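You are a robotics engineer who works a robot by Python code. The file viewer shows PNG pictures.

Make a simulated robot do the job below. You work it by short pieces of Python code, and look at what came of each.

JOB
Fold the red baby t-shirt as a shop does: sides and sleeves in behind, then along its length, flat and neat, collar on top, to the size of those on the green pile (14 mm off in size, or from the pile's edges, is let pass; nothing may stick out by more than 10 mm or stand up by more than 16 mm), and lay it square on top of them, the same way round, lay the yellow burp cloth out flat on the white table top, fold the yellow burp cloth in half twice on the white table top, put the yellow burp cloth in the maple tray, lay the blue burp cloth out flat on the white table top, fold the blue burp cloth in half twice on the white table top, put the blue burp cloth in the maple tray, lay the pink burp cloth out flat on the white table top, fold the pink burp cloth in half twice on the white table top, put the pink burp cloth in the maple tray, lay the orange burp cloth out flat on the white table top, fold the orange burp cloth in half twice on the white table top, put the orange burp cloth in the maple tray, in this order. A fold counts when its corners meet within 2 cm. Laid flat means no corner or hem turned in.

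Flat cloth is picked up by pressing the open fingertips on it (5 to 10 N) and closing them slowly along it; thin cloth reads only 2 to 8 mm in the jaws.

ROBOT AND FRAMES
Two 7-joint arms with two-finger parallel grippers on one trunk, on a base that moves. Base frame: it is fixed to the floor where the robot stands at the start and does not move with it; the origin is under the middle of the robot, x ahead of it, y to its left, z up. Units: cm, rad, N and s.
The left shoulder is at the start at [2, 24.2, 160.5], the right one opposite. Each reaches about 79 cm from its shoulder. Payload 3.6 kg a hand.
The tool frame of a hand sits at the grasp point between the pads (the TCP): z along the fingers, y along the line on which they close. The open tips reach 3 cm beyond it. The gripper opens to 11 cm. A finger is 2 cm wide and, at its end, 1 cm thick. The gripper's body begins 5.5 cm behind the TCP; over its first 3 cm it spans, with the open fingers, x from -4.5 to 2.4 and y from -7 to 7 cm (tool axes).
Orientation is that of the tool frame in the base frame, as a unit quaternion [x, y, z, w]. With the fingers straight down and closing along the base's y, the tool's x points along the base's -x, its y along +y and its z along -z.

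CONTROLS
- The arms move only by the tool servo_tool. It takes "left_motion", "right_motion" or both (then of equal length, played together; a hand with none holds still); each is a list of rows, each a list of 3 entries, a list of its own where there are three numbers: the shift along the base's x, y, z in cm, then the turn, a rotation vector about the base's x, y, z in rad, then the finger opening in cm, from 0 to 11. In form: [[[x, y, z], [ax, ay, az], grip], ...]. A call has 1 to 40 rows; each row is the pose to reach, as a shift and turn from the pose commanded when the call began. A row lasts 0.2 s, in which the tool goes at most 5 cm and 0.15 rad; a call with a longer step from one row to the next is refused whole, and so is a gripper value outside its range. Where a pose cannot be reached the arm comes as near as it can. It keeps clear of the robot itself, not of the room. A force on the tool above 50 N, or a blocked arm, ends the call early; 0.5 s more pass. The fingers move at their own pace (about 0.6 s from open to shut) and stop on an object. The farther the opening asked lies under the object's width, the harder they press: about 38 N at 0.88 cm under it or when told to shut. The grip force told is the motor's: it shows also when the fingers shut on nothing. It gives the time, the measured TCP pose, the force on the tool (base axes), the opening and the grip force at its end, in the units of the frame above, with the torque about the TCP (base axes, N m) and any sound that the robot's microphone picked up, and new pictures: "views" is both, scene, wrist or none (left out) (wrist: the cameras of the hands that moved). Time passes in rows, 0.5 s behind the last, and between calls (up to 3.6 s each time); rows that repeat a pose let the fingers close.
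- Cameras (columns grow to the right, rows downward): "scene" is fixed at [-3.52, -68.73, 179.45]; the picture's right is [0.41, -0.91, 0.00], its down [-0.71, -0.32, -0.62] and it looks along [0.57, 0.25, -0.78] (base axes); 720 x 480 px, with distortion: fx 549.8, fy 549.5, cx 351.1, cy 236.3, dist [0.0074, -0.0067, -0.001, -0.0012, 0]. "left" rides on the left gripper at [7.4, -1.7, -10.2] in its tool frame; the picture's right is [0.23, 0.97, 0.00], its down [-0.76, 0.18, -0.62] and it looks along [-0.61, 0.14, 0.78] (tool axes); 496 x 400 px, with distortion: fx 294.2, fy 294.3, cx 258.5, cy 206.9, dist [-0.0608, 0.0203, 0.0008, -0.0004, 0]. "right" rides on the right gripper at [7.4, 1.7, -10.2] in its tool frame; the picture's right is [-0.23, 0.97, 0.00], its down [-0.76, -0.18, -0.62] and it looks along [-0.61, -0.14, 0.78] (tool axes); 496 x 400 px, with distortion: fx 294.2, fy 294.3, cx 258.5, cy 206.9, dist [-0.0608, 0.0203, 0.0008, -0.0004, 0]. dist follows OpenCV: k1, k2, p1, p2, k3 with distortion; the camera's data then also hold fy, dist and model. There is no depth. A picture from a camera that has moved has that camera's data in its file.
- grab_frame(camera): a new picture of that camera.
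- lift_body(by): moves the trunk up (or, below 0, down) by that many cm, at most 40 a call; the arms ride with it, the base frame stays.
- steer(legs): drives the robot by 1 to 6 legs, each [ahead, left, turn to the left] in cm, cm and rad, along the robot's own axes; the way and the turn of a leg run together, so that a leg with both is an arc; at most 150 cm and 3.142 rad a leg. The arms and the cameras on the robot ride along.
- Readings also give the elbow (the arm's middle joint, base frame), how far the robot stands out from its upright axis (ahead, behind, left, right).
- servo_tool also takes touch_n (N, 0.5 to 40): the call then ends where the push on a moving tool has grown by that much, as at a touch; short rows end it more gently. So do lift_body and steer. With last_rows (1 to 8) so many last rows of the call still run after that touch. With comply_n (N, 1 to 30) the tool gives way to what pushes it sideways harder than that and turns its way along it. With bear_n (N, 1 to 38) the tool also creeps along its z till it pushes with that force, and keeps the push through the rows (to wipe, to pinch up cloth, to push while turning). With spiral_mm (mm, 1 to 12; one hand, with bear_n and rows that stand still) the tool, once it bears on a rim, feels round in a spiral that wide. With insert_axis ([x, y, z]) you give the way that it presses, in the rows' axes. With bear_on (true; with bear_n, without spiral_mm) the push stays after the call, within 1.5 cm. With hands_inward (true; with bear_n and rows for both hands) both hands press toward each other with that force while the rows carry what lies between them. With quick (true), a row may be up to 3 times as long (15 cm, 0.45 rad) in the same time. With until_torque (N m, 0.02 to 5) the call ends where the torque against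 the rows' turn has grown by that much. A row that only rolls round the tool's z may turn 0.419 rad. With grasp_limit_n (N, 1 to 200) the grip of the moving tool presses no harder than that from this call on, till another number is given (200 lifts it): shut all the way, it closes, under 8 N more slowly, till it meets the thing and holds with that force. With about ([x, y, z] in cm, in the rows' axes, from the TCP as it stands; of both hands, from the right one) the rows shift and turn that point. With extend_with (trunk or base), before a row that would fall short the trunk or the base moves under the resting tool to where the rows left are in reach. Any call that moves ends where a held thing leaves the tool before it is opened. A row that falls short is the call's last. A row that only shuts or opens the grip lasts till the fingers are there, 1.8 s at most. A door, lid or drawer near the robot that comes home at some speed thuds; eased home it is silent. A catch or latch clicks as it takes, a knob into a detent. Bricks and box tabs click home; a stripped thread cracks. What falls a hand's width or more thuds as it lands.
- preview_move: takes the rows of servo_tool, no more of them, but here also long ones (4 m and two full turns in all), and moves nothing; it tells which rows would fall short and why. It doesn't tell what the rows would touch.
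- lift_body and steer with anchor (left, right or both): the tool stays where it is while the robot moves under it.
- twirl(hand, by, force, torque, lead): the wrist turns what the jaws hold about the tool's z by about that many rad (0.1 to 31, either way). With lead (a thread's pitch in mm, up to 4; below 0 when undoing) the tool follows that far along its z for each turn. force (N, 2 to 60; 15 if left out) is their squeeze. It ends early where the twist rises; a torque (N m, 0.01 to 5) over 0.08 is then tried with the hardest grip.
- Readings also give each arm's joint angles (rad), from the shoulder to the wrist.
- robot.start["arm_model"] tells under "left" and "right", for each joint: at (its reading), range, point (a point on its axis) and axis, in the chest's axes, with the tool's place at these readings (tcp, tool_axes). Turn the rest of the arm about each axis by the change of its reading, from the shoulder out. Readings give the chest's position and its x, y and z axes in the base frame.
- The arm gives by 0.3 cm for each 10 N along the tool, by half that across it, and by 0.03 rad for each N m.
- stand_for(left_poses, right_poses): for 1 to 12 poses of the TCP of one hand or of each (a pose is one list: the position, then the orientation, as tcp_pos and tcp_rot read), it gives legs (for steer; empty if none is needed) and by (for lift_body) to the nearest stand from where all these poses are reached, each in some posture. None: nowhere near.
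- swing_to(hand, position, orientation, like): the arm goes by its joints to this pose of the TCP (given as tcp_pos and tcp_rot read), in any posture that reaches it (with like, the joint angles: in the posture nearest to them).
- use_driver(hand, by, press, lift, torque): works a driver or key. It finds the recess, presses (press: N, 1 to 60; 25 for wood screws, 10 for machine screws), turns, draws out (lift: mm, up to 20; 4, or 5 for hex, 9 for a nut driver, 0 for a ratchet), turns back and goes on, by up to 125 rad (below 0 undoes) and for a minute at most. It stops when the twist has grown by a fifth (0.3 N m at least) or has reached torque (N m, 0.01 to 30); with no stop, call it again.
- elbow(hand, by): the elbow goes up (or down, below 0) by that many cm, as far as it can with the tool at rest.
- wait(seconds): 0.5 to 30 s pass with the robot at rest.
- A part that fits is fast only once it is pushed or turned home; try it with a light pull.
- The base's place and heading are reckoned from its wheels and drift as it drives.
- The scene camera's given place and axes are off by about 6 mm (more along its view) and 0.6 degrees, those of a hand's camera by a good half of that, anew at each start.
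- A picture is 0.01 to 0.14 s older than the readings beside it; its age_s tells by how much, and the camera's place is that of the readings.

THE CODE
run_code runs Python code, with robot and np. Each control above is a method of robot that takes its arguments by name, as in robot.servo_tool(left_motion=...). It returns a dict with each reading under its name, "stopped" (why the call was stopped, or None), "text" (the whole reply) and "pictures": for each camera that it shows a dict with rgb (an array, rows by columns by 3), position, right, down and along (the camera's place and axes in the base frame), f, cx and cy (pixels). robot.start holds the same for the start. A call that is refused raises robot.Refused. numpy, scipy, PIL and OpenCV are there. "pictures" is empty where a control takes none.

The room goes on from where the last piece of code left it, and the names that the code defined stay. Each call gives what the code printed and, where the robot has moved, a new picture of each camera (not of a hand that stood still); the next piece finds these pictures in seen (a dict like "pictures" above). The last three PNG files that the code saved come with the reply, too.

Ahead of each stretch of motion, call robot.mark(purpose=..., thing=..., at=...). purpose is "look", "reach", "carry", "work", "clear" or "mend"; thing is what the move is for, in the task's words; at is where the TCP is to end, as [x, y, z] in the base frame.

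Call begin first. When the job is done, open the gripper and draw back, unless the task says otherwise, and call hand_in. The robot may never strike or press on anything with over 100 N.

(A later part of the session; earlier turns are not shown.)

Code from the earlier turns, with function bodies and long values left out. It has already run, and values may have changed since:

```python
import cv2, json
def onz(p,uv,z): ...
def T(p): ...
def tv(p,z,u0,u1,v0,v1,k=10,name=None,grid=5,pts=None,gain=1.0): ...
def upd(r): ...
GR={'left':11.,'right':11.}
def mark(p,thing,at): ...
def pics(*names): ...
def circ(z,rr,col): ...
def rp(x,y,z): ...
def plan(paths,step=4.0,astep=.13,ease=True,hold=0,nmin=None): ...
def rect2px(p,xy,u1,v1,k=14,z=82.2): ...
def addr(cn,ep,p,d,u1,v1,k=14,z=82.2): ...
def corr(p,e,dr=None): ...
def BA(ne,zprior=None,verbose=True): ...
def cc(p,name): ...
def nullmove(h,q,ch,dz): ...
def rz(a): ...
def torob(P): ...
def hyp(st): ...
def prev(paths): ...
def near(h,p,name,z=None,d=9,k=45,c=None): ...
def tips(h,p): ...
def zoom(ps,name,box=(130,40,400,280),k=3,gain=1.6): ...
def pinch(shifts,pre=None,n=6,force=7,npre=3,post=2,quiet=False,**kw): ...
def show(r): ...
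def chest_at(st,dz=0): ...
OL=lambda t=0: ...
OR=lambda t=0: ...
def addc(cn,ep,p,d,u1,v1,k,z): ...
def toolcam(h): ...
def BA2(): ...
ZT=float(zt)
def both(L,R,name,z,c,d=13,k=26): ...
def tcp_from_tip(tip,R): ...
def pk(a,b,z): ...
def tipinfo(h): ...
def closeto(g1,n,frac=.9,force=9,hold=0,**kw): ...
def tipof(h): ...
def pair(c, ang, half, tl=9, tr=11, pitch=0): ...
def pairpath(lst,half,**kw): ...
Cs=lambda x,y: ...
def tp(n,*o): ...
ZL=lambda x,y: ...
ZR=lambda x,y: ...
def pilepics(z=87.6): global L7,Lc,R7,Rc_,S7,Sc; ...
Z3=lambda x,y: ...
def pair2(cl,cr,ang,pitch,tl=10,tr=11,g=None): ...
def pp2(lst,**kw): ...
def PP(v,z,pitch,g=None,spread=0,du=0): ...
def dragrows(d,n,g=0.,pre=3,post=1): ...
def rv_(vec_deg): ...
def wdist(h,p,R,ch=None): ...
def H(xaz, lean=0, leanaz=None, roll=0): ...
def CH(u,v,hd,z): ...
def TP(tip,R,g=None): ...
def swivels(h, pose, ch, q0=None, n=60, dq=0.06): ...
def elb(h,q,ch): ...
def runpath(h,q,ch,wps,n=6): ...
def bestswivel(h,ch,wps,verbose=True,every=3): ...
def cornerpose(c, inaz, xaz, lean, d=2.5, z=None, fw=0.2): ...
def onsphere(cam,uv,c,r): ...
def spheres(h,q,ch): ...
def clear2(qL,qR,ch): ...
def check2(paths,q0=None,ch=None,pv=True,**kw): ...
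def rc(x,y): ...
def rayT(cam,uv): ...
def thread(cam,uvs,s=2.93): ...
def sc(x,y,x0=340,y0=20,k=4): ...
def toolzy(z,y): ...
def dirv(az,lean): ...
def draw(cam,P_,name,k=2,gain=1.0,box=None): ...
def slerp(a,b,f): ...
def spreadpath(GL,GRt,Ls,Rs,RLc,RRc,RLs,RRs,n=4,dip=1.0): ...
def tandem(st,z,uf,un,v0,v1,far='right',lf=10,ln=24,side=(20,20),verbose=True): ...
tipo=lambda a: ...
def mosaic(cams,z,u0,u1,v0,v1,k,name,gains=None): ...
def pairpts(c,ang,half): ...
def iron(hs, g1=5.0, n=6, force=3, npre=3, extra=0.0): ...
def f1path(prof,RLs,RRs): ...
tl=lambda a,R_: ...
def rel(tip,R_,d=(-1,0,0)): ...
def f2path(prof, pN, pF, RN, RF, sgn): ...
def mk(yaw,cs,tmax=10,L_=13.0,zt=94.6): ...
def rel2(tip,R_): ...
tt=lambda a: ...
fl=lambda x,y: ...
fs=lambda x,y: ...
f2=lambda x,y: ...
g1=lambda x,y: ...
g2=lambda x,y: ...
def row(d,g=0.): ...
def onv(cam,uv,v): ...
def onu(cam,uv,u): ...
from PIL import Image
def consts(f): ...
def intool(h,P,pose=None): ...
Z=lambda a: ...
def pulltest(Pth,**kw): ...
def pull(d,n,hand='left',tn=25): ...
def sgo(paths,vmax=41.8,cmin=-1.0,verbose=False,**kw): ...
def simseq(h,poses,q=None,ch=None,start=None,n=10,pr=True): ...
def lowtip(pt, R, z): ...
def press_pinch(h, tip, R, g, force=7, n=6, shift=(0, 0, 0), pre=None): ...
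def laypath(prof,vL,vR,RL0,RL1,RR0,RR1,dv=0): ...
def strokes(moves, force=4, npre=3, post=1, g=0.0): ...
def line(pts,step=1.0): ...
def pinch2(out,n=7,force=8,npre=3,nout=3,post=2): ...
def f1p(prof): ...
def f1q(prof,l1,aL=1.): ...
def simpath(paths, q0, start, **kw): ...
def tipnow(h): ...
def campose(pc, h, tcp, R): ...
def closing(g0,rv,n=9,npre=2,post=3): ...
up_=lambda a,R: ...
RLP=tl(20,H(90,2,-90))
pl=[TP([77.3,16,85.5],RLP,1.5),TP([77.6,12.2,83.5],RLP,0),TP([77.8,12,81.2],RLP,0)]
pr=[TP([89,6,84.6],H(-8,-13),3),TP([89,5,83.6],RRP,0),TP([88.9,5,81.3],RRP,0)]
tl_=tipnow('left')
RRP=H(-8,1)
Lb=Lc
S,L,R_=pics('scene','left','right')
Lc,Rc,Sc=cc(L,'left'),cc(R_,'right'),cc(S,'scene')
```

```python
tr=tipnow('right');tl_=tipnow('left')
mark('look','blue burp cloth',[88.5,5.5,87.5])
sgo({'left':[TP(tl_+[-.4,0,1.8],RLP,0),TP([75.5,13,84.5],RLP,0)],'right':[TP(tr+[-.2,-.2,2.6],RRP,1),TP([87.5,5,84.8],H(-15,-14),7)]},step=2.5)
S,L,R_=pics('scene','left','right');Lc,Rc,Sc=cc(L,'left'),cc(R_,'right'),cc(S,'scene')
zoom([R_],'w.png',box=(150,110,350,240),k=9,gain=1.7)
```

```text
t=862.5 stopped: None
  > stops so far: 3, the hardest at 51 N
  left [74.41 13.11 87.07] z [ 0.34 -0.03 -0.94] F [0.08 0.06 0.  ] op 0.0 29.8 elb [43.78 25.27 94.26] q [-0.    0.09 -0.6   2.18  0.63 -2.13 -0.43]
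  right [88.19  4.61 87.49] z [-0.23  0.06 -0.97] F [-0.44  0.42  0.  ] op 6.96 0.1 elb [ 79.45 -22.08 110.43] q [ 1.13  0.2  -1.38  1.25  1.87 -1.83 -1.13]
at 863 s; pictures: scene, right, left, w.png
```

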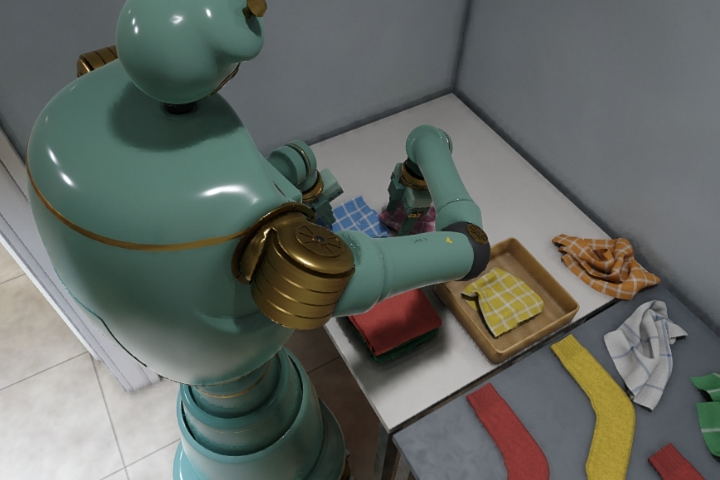

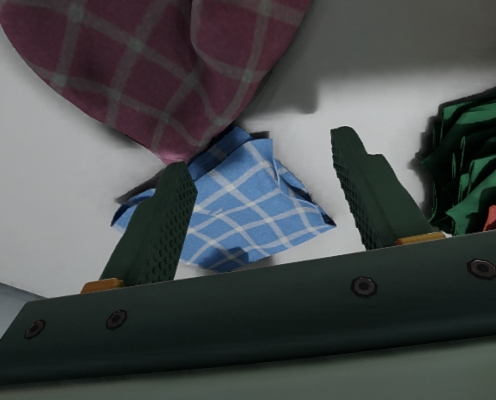

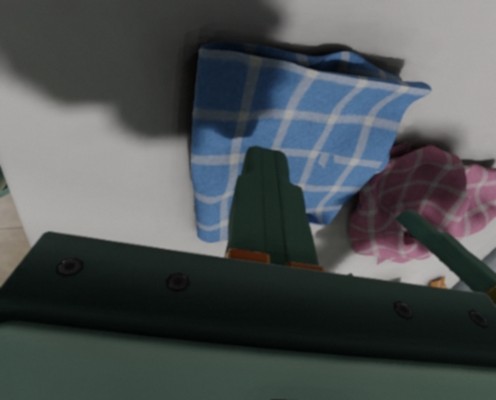

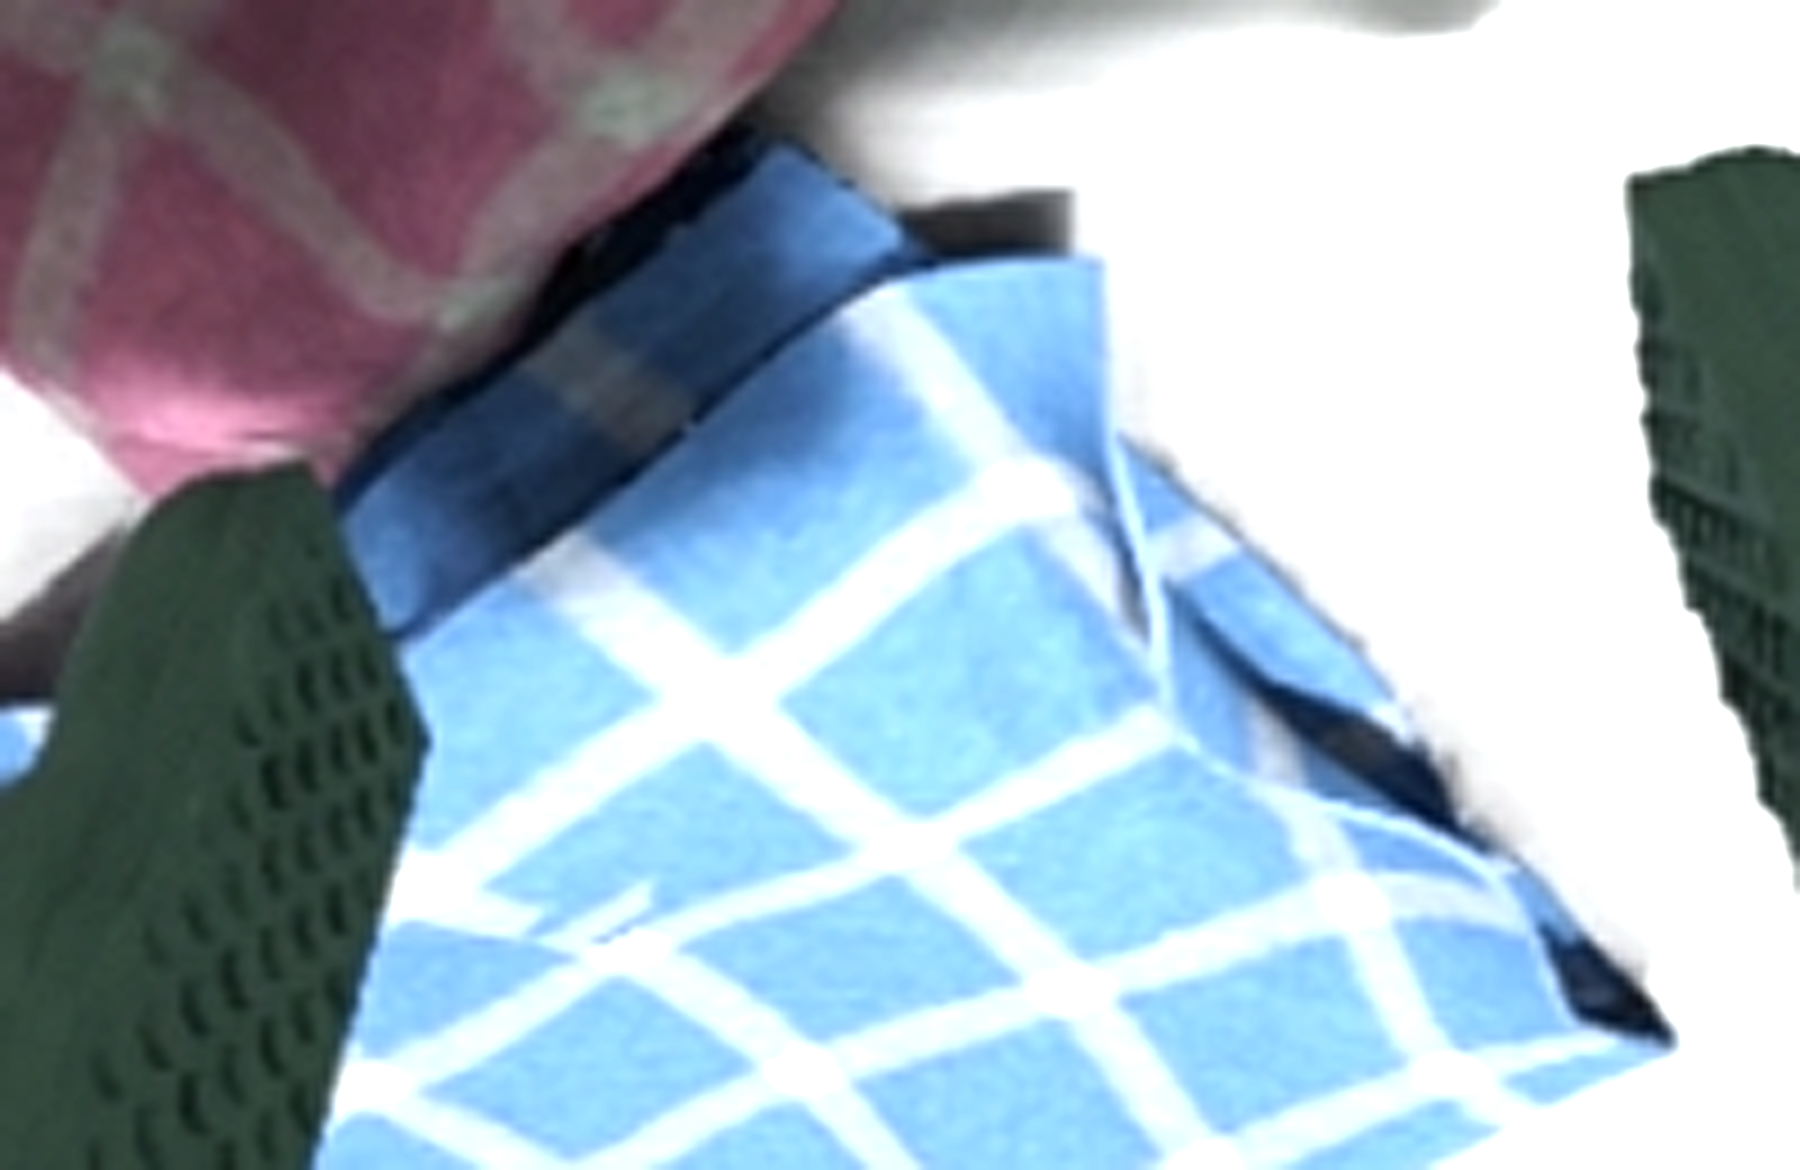

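```python
ims=[pics('right')[0]['rgb'].astype(float) for _ in range(3)];im=np.mean(ims,0);box=(185,110,295,175)
z=cv2.resize(im[box[1]:box[3],box[0]:box[2]],None,fx=16,fy=16,interpolation=cv2.INTER_CUBIC)
Image.fromarray((255*np.clip(z/190,0,1)**.45).astype(np.uint8)).save('w.png')
for n,uv in[('B',(272.3,139)),('B shadow',(269,131)),('C',(237,126)),('dark',(233,123.5))]: print(n,[T(onz(Rc,[uv],z)).round(1).tolist() for z in(80,80.7,81.4)])
mosaic([Lc,Rc,Sc],ZT+1.2,68,94,-2,24,26,'m2.png')
```

```text
B [[84.7, 4.9, 80.0], [85.2, 4.7, 80.7], [85.8, 4.5, 81.4]]
B shadow [[85.4, 4.8, 80.0], [85.9, 4.6, 80.7], [86.4, 4.4, 81.4]]
C [[86.8, 6.4, 80.0], [87.2, 6.1, 80.7], [87.7, 5.9, 81.4]]
dark [[87.1, 6.5, 80.0], [87.5, 6.2, 80.7], [87.9, 6.0, 81.4]]
at 863 s; pictures: w.png
```

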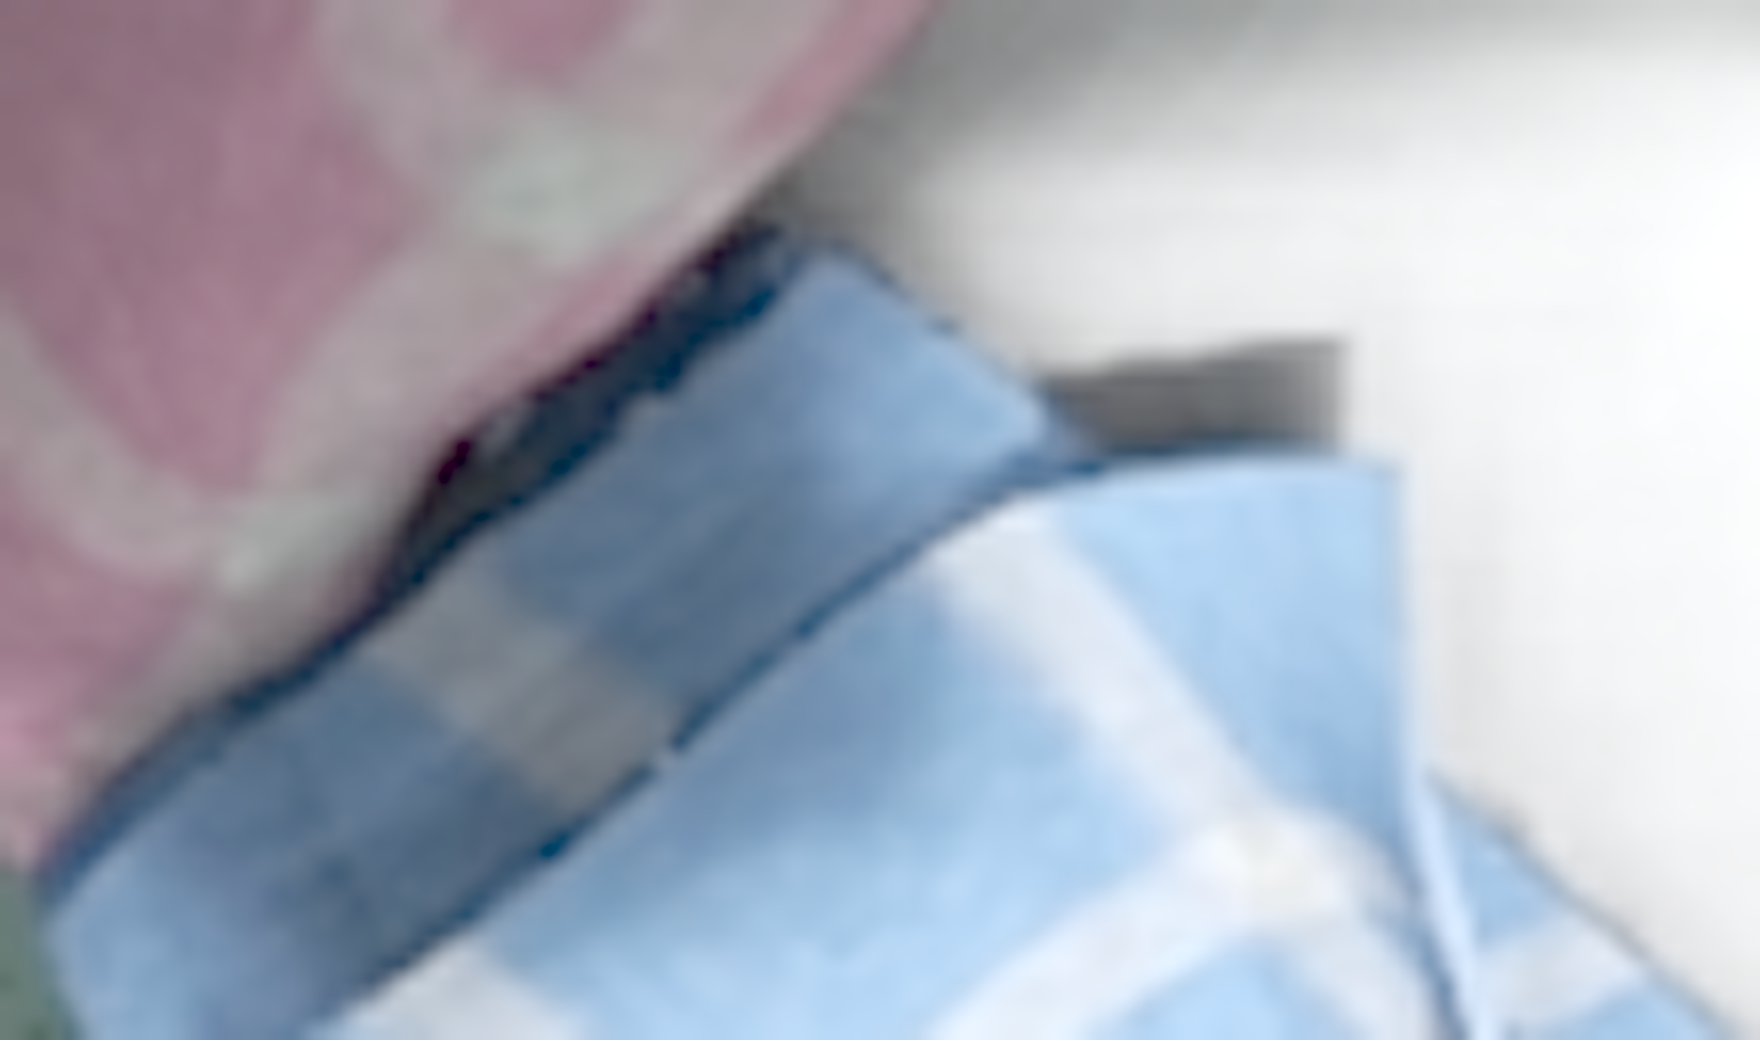

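```python
az=16;dv=np.array([np.cos(np.radians(az)),np.sin(np.radians(az))]);nv=np.array([-dv[1],dv[0]])
far=np.array([83.9,6.0]);near_=far-8*dv
a=tv(Rc,ZT+.9,70,92,-2,20,40,None,grid=1,pts=[far,near_],gain=1.3);b=tv(Lc,ZT+1.3,70,92,-2,20,40,None,grid=1,pts=[far,near_],gain=1.5)
Image.fromarray(np.hstack([a,b])).save('m3.png')
ctr=(far+near_)/2;RS=H(az-90,0)
check2({'right':[TP([84,4.5,85],H(-45,-7),7),TP([*ctr,83.5],RS,7),TP([*ctr,ZT+.7],RS,7)],'left':[TP([75,17,85.5],RLP,0),TP([74,21,86],RLP,2),TP([74,22,86],RLP,3)]},step=2.5);
```

```text
12 rows: every row is in reach
  left q_end [-0.06  0.24 -0.35  2.33  0.88 -2.17 -0.53] elb [41.2 30.5 94.9] | arm max v 36.5, elbow min z 94.2, q2min 0.09 q4min 2.18 q6 -2.19..-2.14 err 0.0
  right q_end [ 1.07  0.24 -1.6   1.61  1.51 -1.73  0.27] elb [ 78.2 -23.5 108.1] | arm max v 12.0, elbow min z 108.1, q2min 0.21 q4min 1.27 q6 -1.82..-1.73 err 0.0
  clearance 7.1 (19, 15) row 3
at 863 s; pictures: scene, m3.png
```

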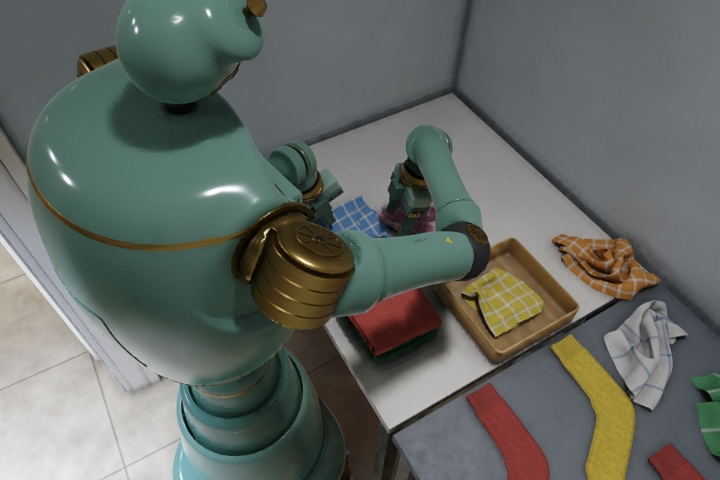

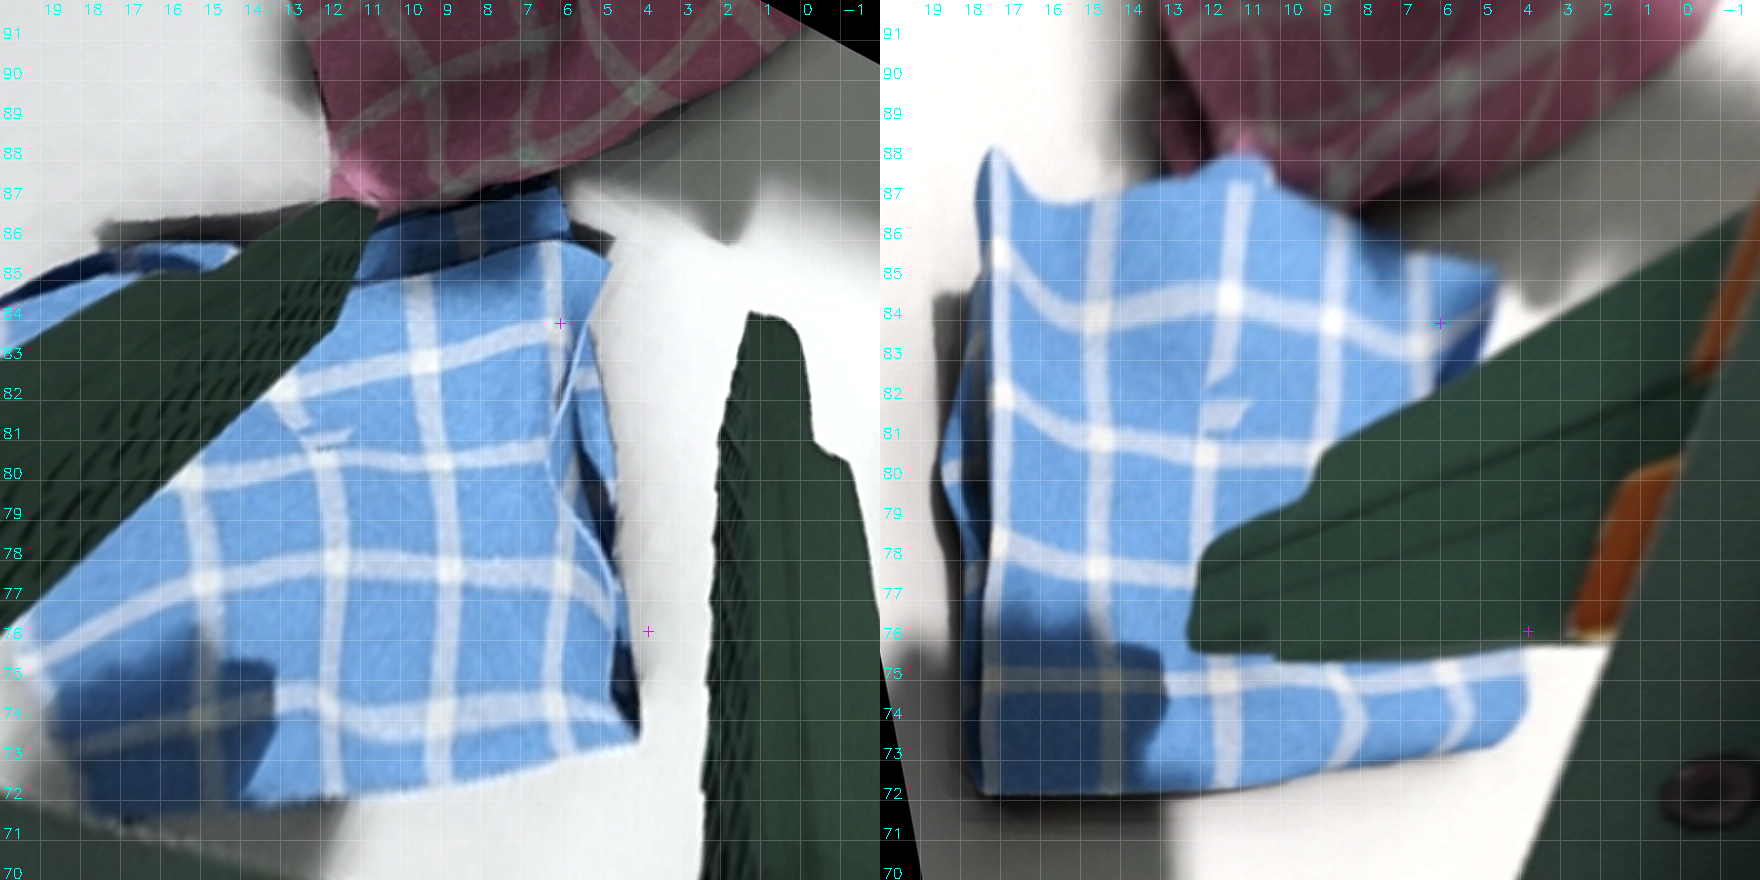

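```python
az=7;dv=np.array([np.cos(np.radians(az)),np.sin(np.radians(az))])
far=np.array([84.7,6.25]);near_=far-8.4*dv;ctr=(far+near_)/2;RS=H(az-90,0)
mark('mend','blue burp cloth',[*ctr,83.5])
sgo({'right':[TP([84,4.8,85],H(-50,-6),7.2),TP([*ctr,83.5],RS,7.4),TP([*ctr,ZT+.65],RS,7.4)],'left':[TP([75,17,85.5],RLP,0),TP([74,21,86],RLP,2),TP([74,22,86],RLP,3)]},step=2.5)
rw=[row([0,0,0],7.4)]*3+[row([*(dv*1.1*f),0],7.4+2.2*f) for f in np.linspace(.2,1,5)];rw+=[rw[-1]]*2
r=upd(robot.servo_tool(right_motion=rw,bear_n=6,views='none'));GR['right']=9.6;show(r)
R_,=pics('right');zoom([R_],'w.png',box=(100,80,420,260),k=5.5,gain=1.7)
```

```text
t=865.5 stopped: None
  > stops so far: 3, the hardest at 51 N
  left [72.98 22.16 89.  ] z [ 0.34 -0.04 -0.94] F [ 0.61 -1.16  0.  ] op 3.0 0.0 elb [41.21 30.66 95.04] q [-0.07  0.25 -0.34  2.33  0.89 -2.17 -0.53]
  right [80.5   6.07 83.67] z [-0.  0. -1.] F [ 0.26 -0.18 -0.1 ] op 7.36 0.2 elb [ 78.56 -22.37 108.61] q [ 1.08  0.2  -1.61  1.57  1.52 -1.72  0.42]
t=867.7 stopped: None
  > stops so far: 3, the hardest at 51 N
  left [72.97 22.14 89.  ] z [ 0.34 -0.04 -0.94] F [ 0.01 -0.86 -0.5 ] op 3.0 0.0 elb [41.21 30.66 95.04] q [-0.07  0.25 -0.34  2.33  0.89 -2.17 -0.53]
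  right [81.44  6.08 83.38] z [-0.    0.01 -1.  ] F [-1.51  0.87  5.2 ] op 9.61 0.1 elb [ 78.52 -21.89 108.41] q [ 1.08  0.2  -1.59  1.53  1.52 -1.7   0.37]
at 868 s; pictures: scene, right, left, w.png
```

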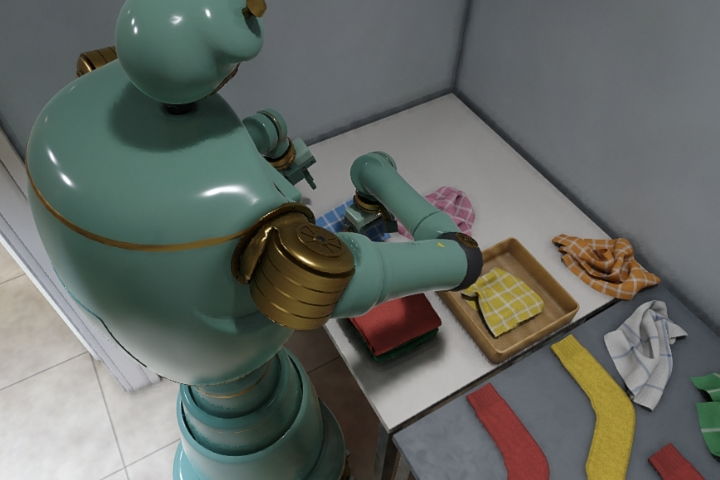

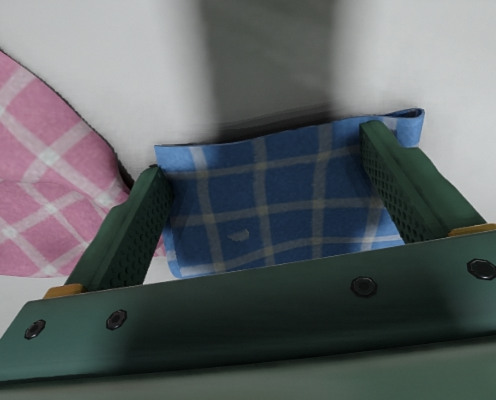

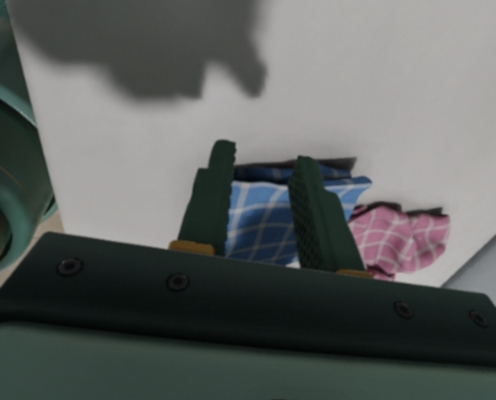

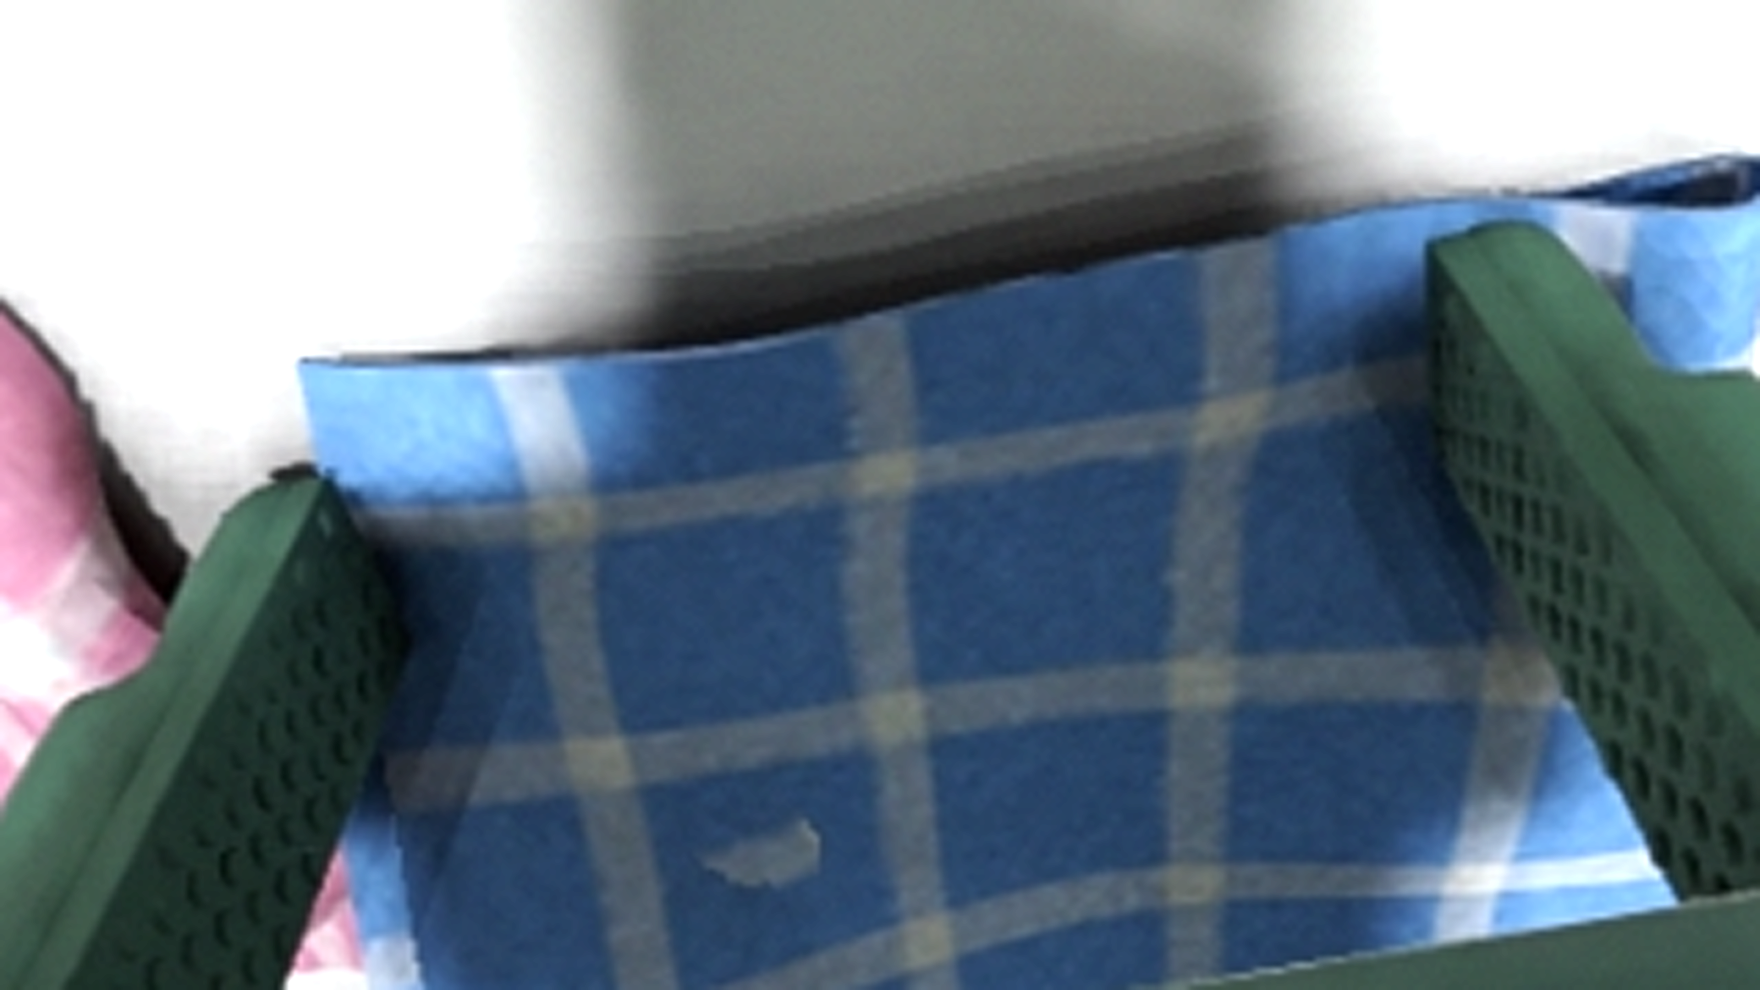

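```python
tr=tipnow('right')
mark('clear','blue burp cloth',[84.5,6.5,87])
sgo({'right':[TP(tr+[0,0,1.2],RS,9.6),TP([84.8,6.8,84],H(-68,-4),9.6)]},step=2)
Rp=Rc;S,L,R_=pics('scene','left','right');Lc,Rc,Sc=cc(L,'left'),cc(R_,'right'),cc(S,'scene')
ims=[pics('right')[0]['rgb'].astype(float) for _ in range(3)];im=np.mean(ims,0);box=(170,110,310,195)
z=cv2.resize(im[box[1]:box[3],box[0]:box[2]],None,fx=12,fy=12,interpolation=cv2.INTER_CUBIC)
Image.fromarray((255*np.clip(z/190,0,1)**.55).astype(np.uint8)).save('w.png')
```

```text
t=869.2 stopped: None
  > stops so far: 3, the hardest at 51 N
  left [73.02 22.14 88.98] z [ 0.34 -0.04 -0.94] F [-0.04 -0.28  0.  ] op 3.0 0.0 elb [41.27 30.91 94.98] q [-0.07  0.25 -0.34  2.33  0.89 -2.17 -0.53]
  right [85.04  6.53 86.84] z [-0.02  0.06 -1.  ] F [-0.06  0.08 -0.7 ] op 9.6 0.0 elb [ 79.35 -22.42 110.3 ] q [ 1.14  0.21 -1.52  1.49  1.61 -1.7   0.02]
at 869 s; pictures: scene, right, w.png
```

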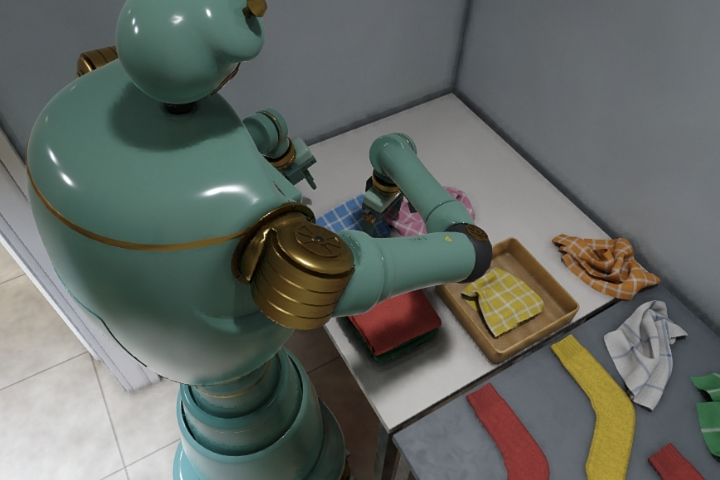

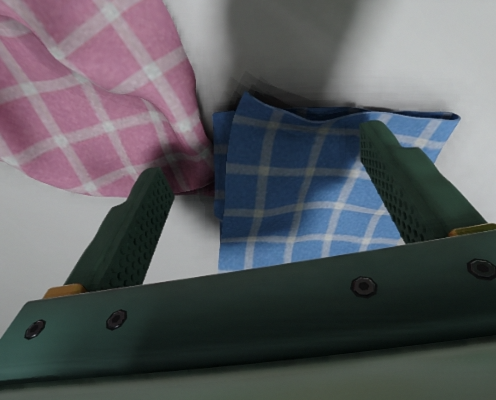

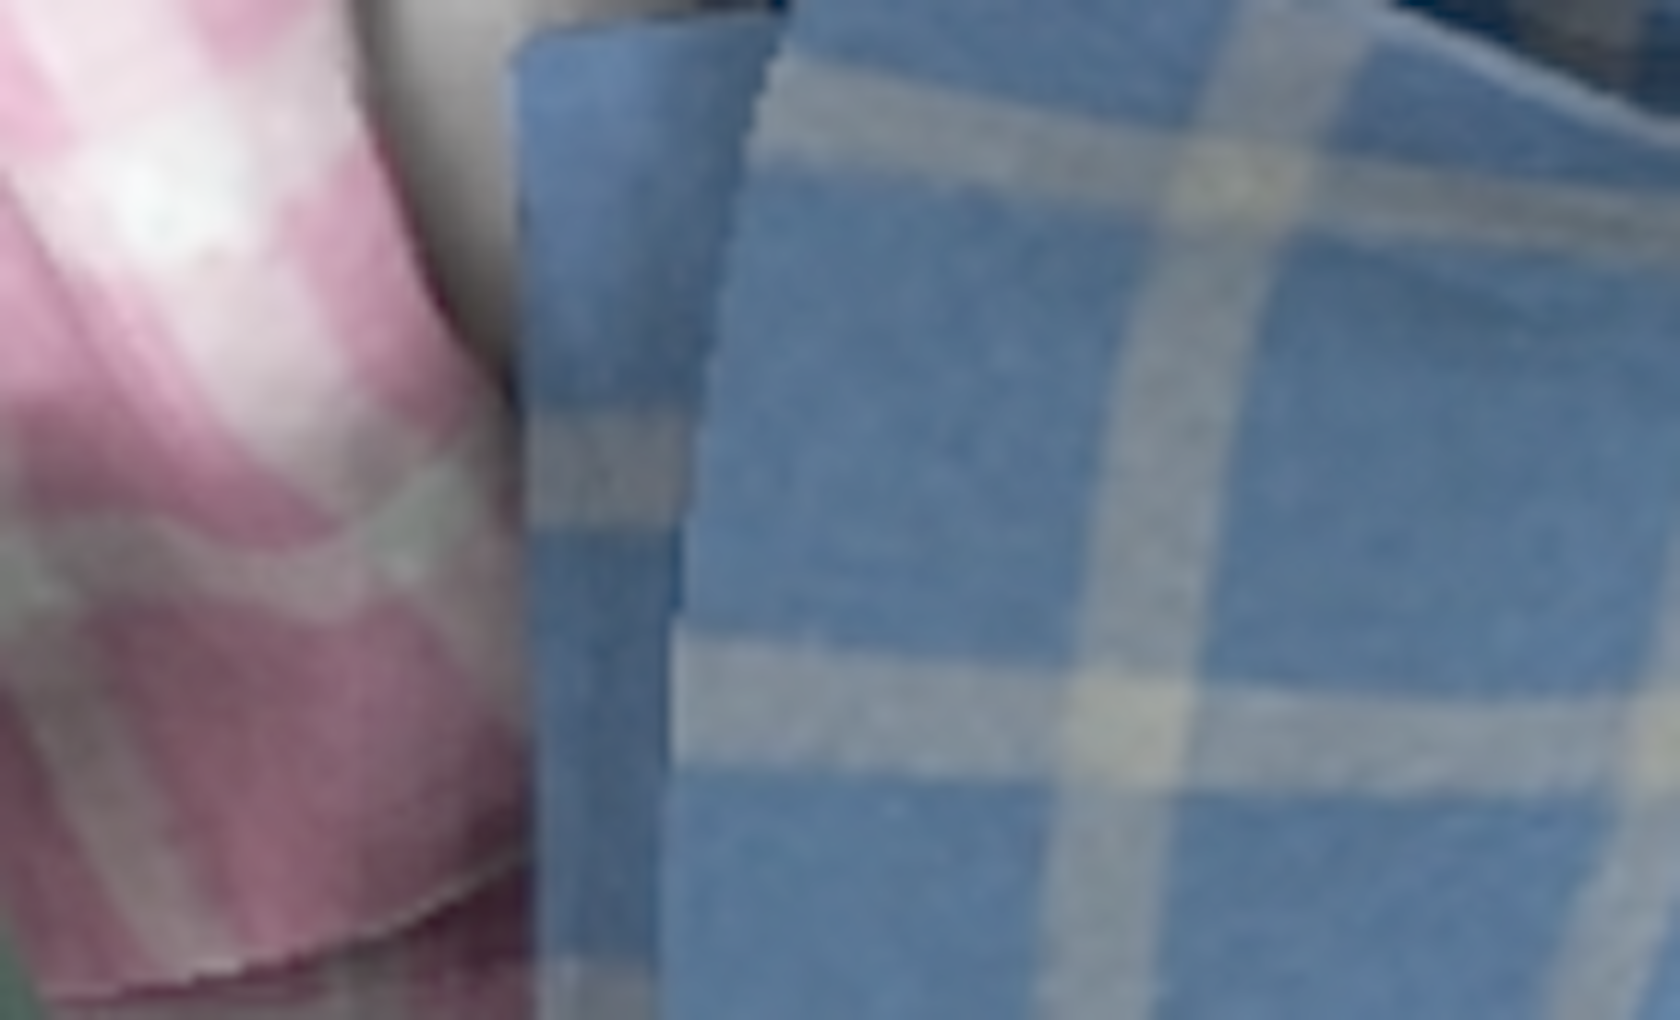

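```python
box=(195,70,335,150)
z=cv2.resize(im[box[1]:box[3],box[0]:box[2]],None,fx=13,fy=13,interpolation=cv2.INTER_CUBIC)
Image.fromarray((255*np.clip(z/170,0,1)**.5).astype(np.uint8)).save('w.png')
for n,uv in[('B',(243.5,92)),('C',(213,113)),('B shadow',(243,73))]: print(n,[T(onz(Rc,[uv],z)).round(1).tolist() for z in(80,80.7,81.4)])
print(T(Rc['position']))
```

```text
B [[86.0, 4.9, 80.0], [86.0, 4.7, 80.7], [86.0, 4.4, 81.4]]
C [[87.6, 6.4, 80.0], [87.6, 6.1, 80.7], [87.5, 5.8, 81.4]]
B shadow [[86.2, 3.9, 80.0], [86.2, 3.7, 80.7], [86.2, 3.5, 81.4]]
[86.27 -1.16 96.23]
at 869 s; pictures: w.png
```

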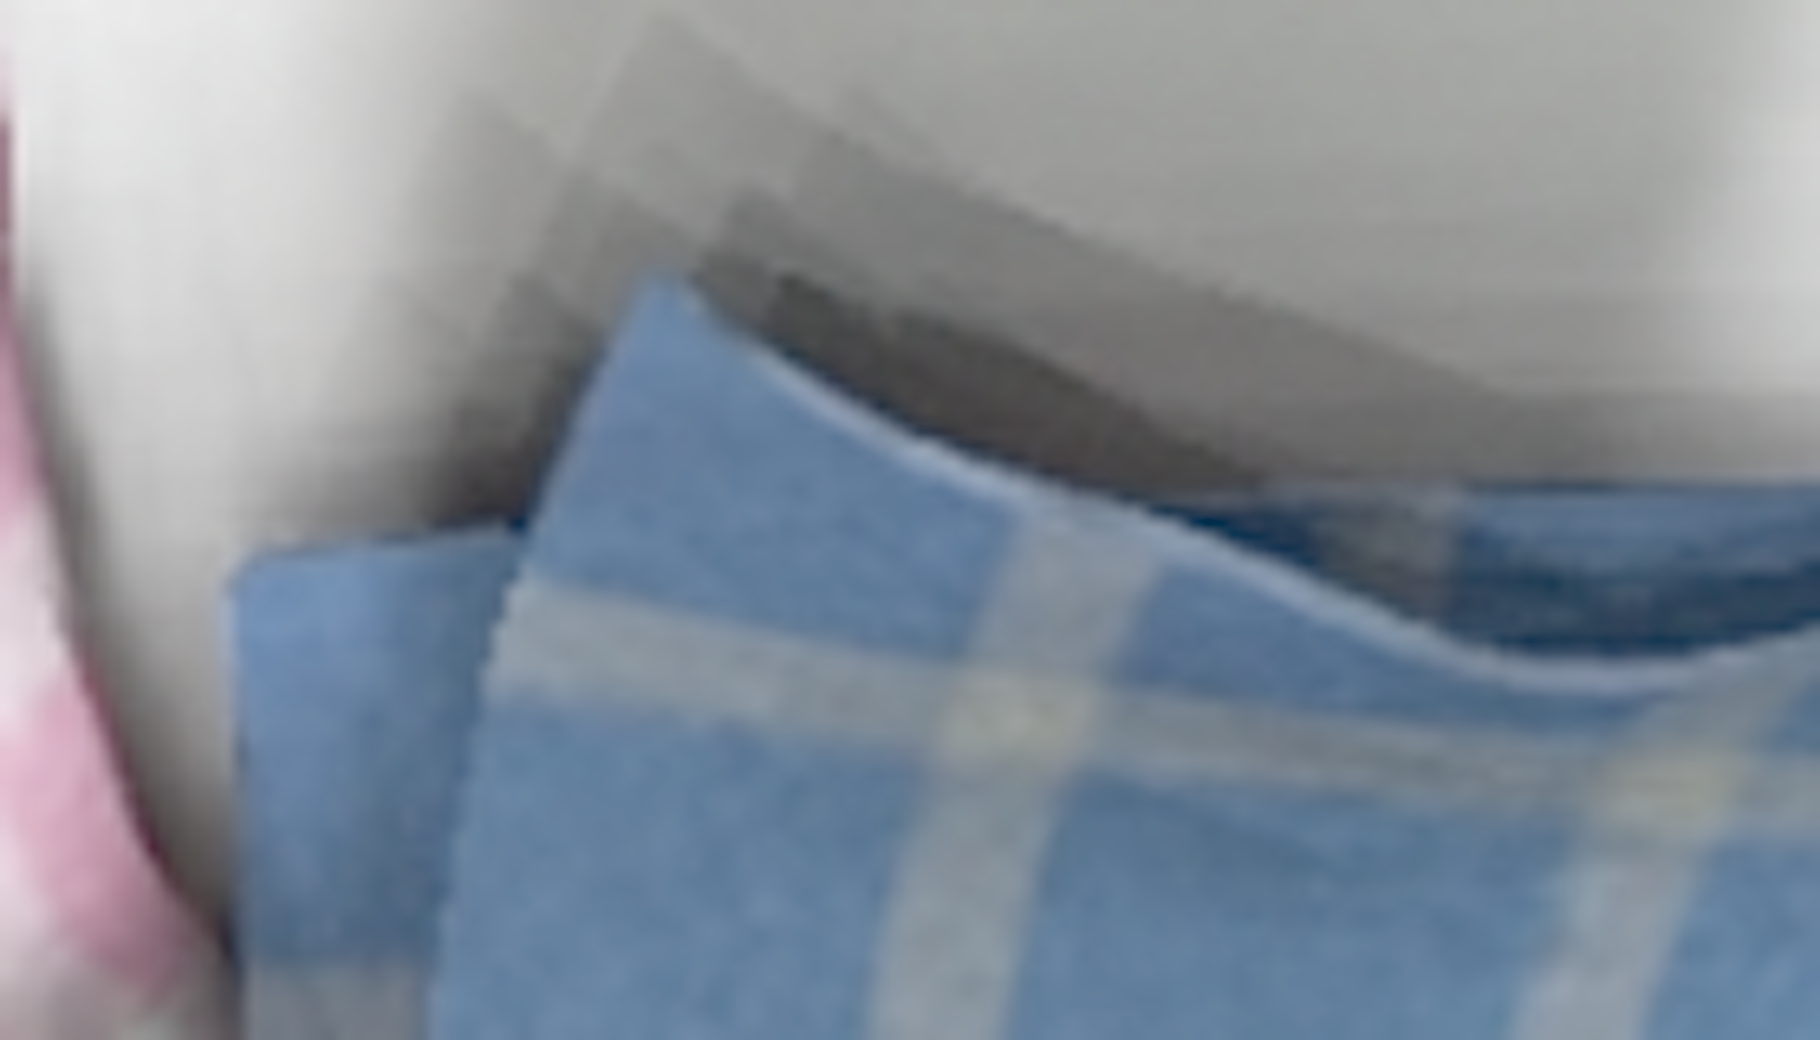

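```python
RPc=H(-85,-26);RLq=tl(18,H(90,0))
pc_=lowtip([87.85,6.9],RPc,ZT+.55);pl_=np.array([84.6,14.8,81.2])
paths={'right':[TP([86.8,7.3,83.8],H(-78,-15),3),TP(pc_+[0,-.3,1.6],RPc,0),TP(pc_,RPc,0)],'left':[TP([80,18.5,86],RLq,1),TP(pl_+[-.5,0,2.6],RLq,0),TP(pl_,RLq,0)]}
check2(paths,step=2.3);print(pc_)
```

```text
9 rows: every row is in reach
  left q_end [ 0.28  0.07 -0.57  1.79  0.69 -1.99 -0.49] elb [52.3 26.6 95.3] | arm max v 36.1, elbow min z 94.4, q2min 0.03 q4min 1.79 q6 -2.28..-1.99 err 0.0
  right q_end [ 0.93  0.35 -1.31  1.44  1.47 -1.24 -0.19] elb [ 76.2 -27.4 105.9] | arm max v 12.3, elbow min z 105.9, q2min 0.23 q4min 1.44 q6 -1.67..-1.24 err 0.0
  clearance 2.5 (19, 17) row 8
[87.77  7.8  80.92]
at 869 s; pictures: scene
```

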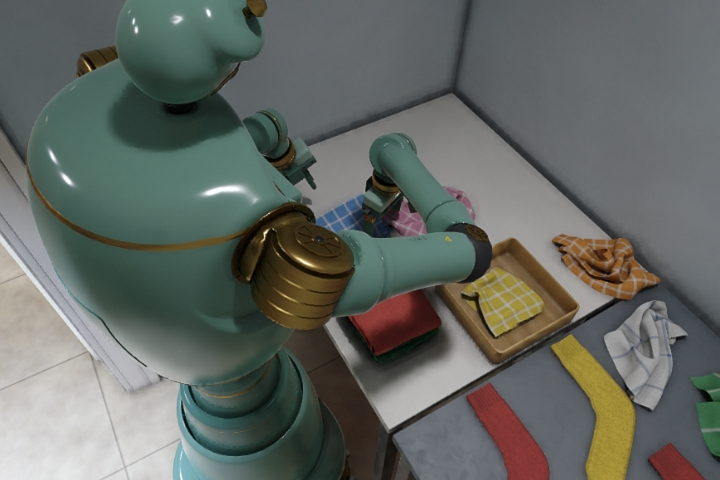

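```python
mark('mend','blue burp cloth',pc_+[0,-1.3,2.7])
sgo(paths,step=2.3)
r=strokes({'left':[[0,0,0]],'right':[[0,0,0]]},force=2.8,npre=4,post=1);print(tipnow('left'),tipnow('right'))
L,R_=pics('left','right');Lc,Rc=cc(L,'left'),cc(R_,'right')
zoom([R_],'w.png',box=(210,80,430,230),k=8,gain=2.0)
```

```text
t=871.4 stopped: None
  > stops so far: 3, the hardest at 51 N
  left [83.61 14.66 84.07] z [ 0.3   0.   -0.95] F [-0.16 -0.62 -0.2 ] op 0.0 29.2 elb [52.33 26.46 95.32] q [ 0.27  0.07 -0.57  1.8   0.69 -1.99 -0.49]
  right [87.95  6.66 83.55] z [-0.04  0.44 -0.9 ] F [ 0.22  0.04 -0.5 ] op 0.0 29.5 elb [ 76.31 -27.57 105.97] q [ 0.93  0.35 -1.32  1.44  1.46 -1.23 -0.19]
t=872.9 stopped: None
  > stops so far: 3, the hardest at 51 N
  left [83.67 14.73 83.65] z [ 0.3   0.   -0.95] F [0.2 0.4 1.8] op 0.0 29.8 elb [52.48 26.65 95.13] q [ 0.28  0.08 -0.58  1.78  0.69 -1.97 -0.5 ]
  right [87.98  6.67 83.24] z [-0.04  0.44 -0.9 ] F [-0.79 -0.95  2.3 ] op 0.0 29.7 elb [ 76.46 -27.38 105.91] q [ 0.93  0.34 -1.32  1.43  1.46 -1.23 -0.2 ]
[84.58 14.73 80.79] [87.87  7.98 80.54]
at 873 s; pictures: scene, right, left, w.png
```

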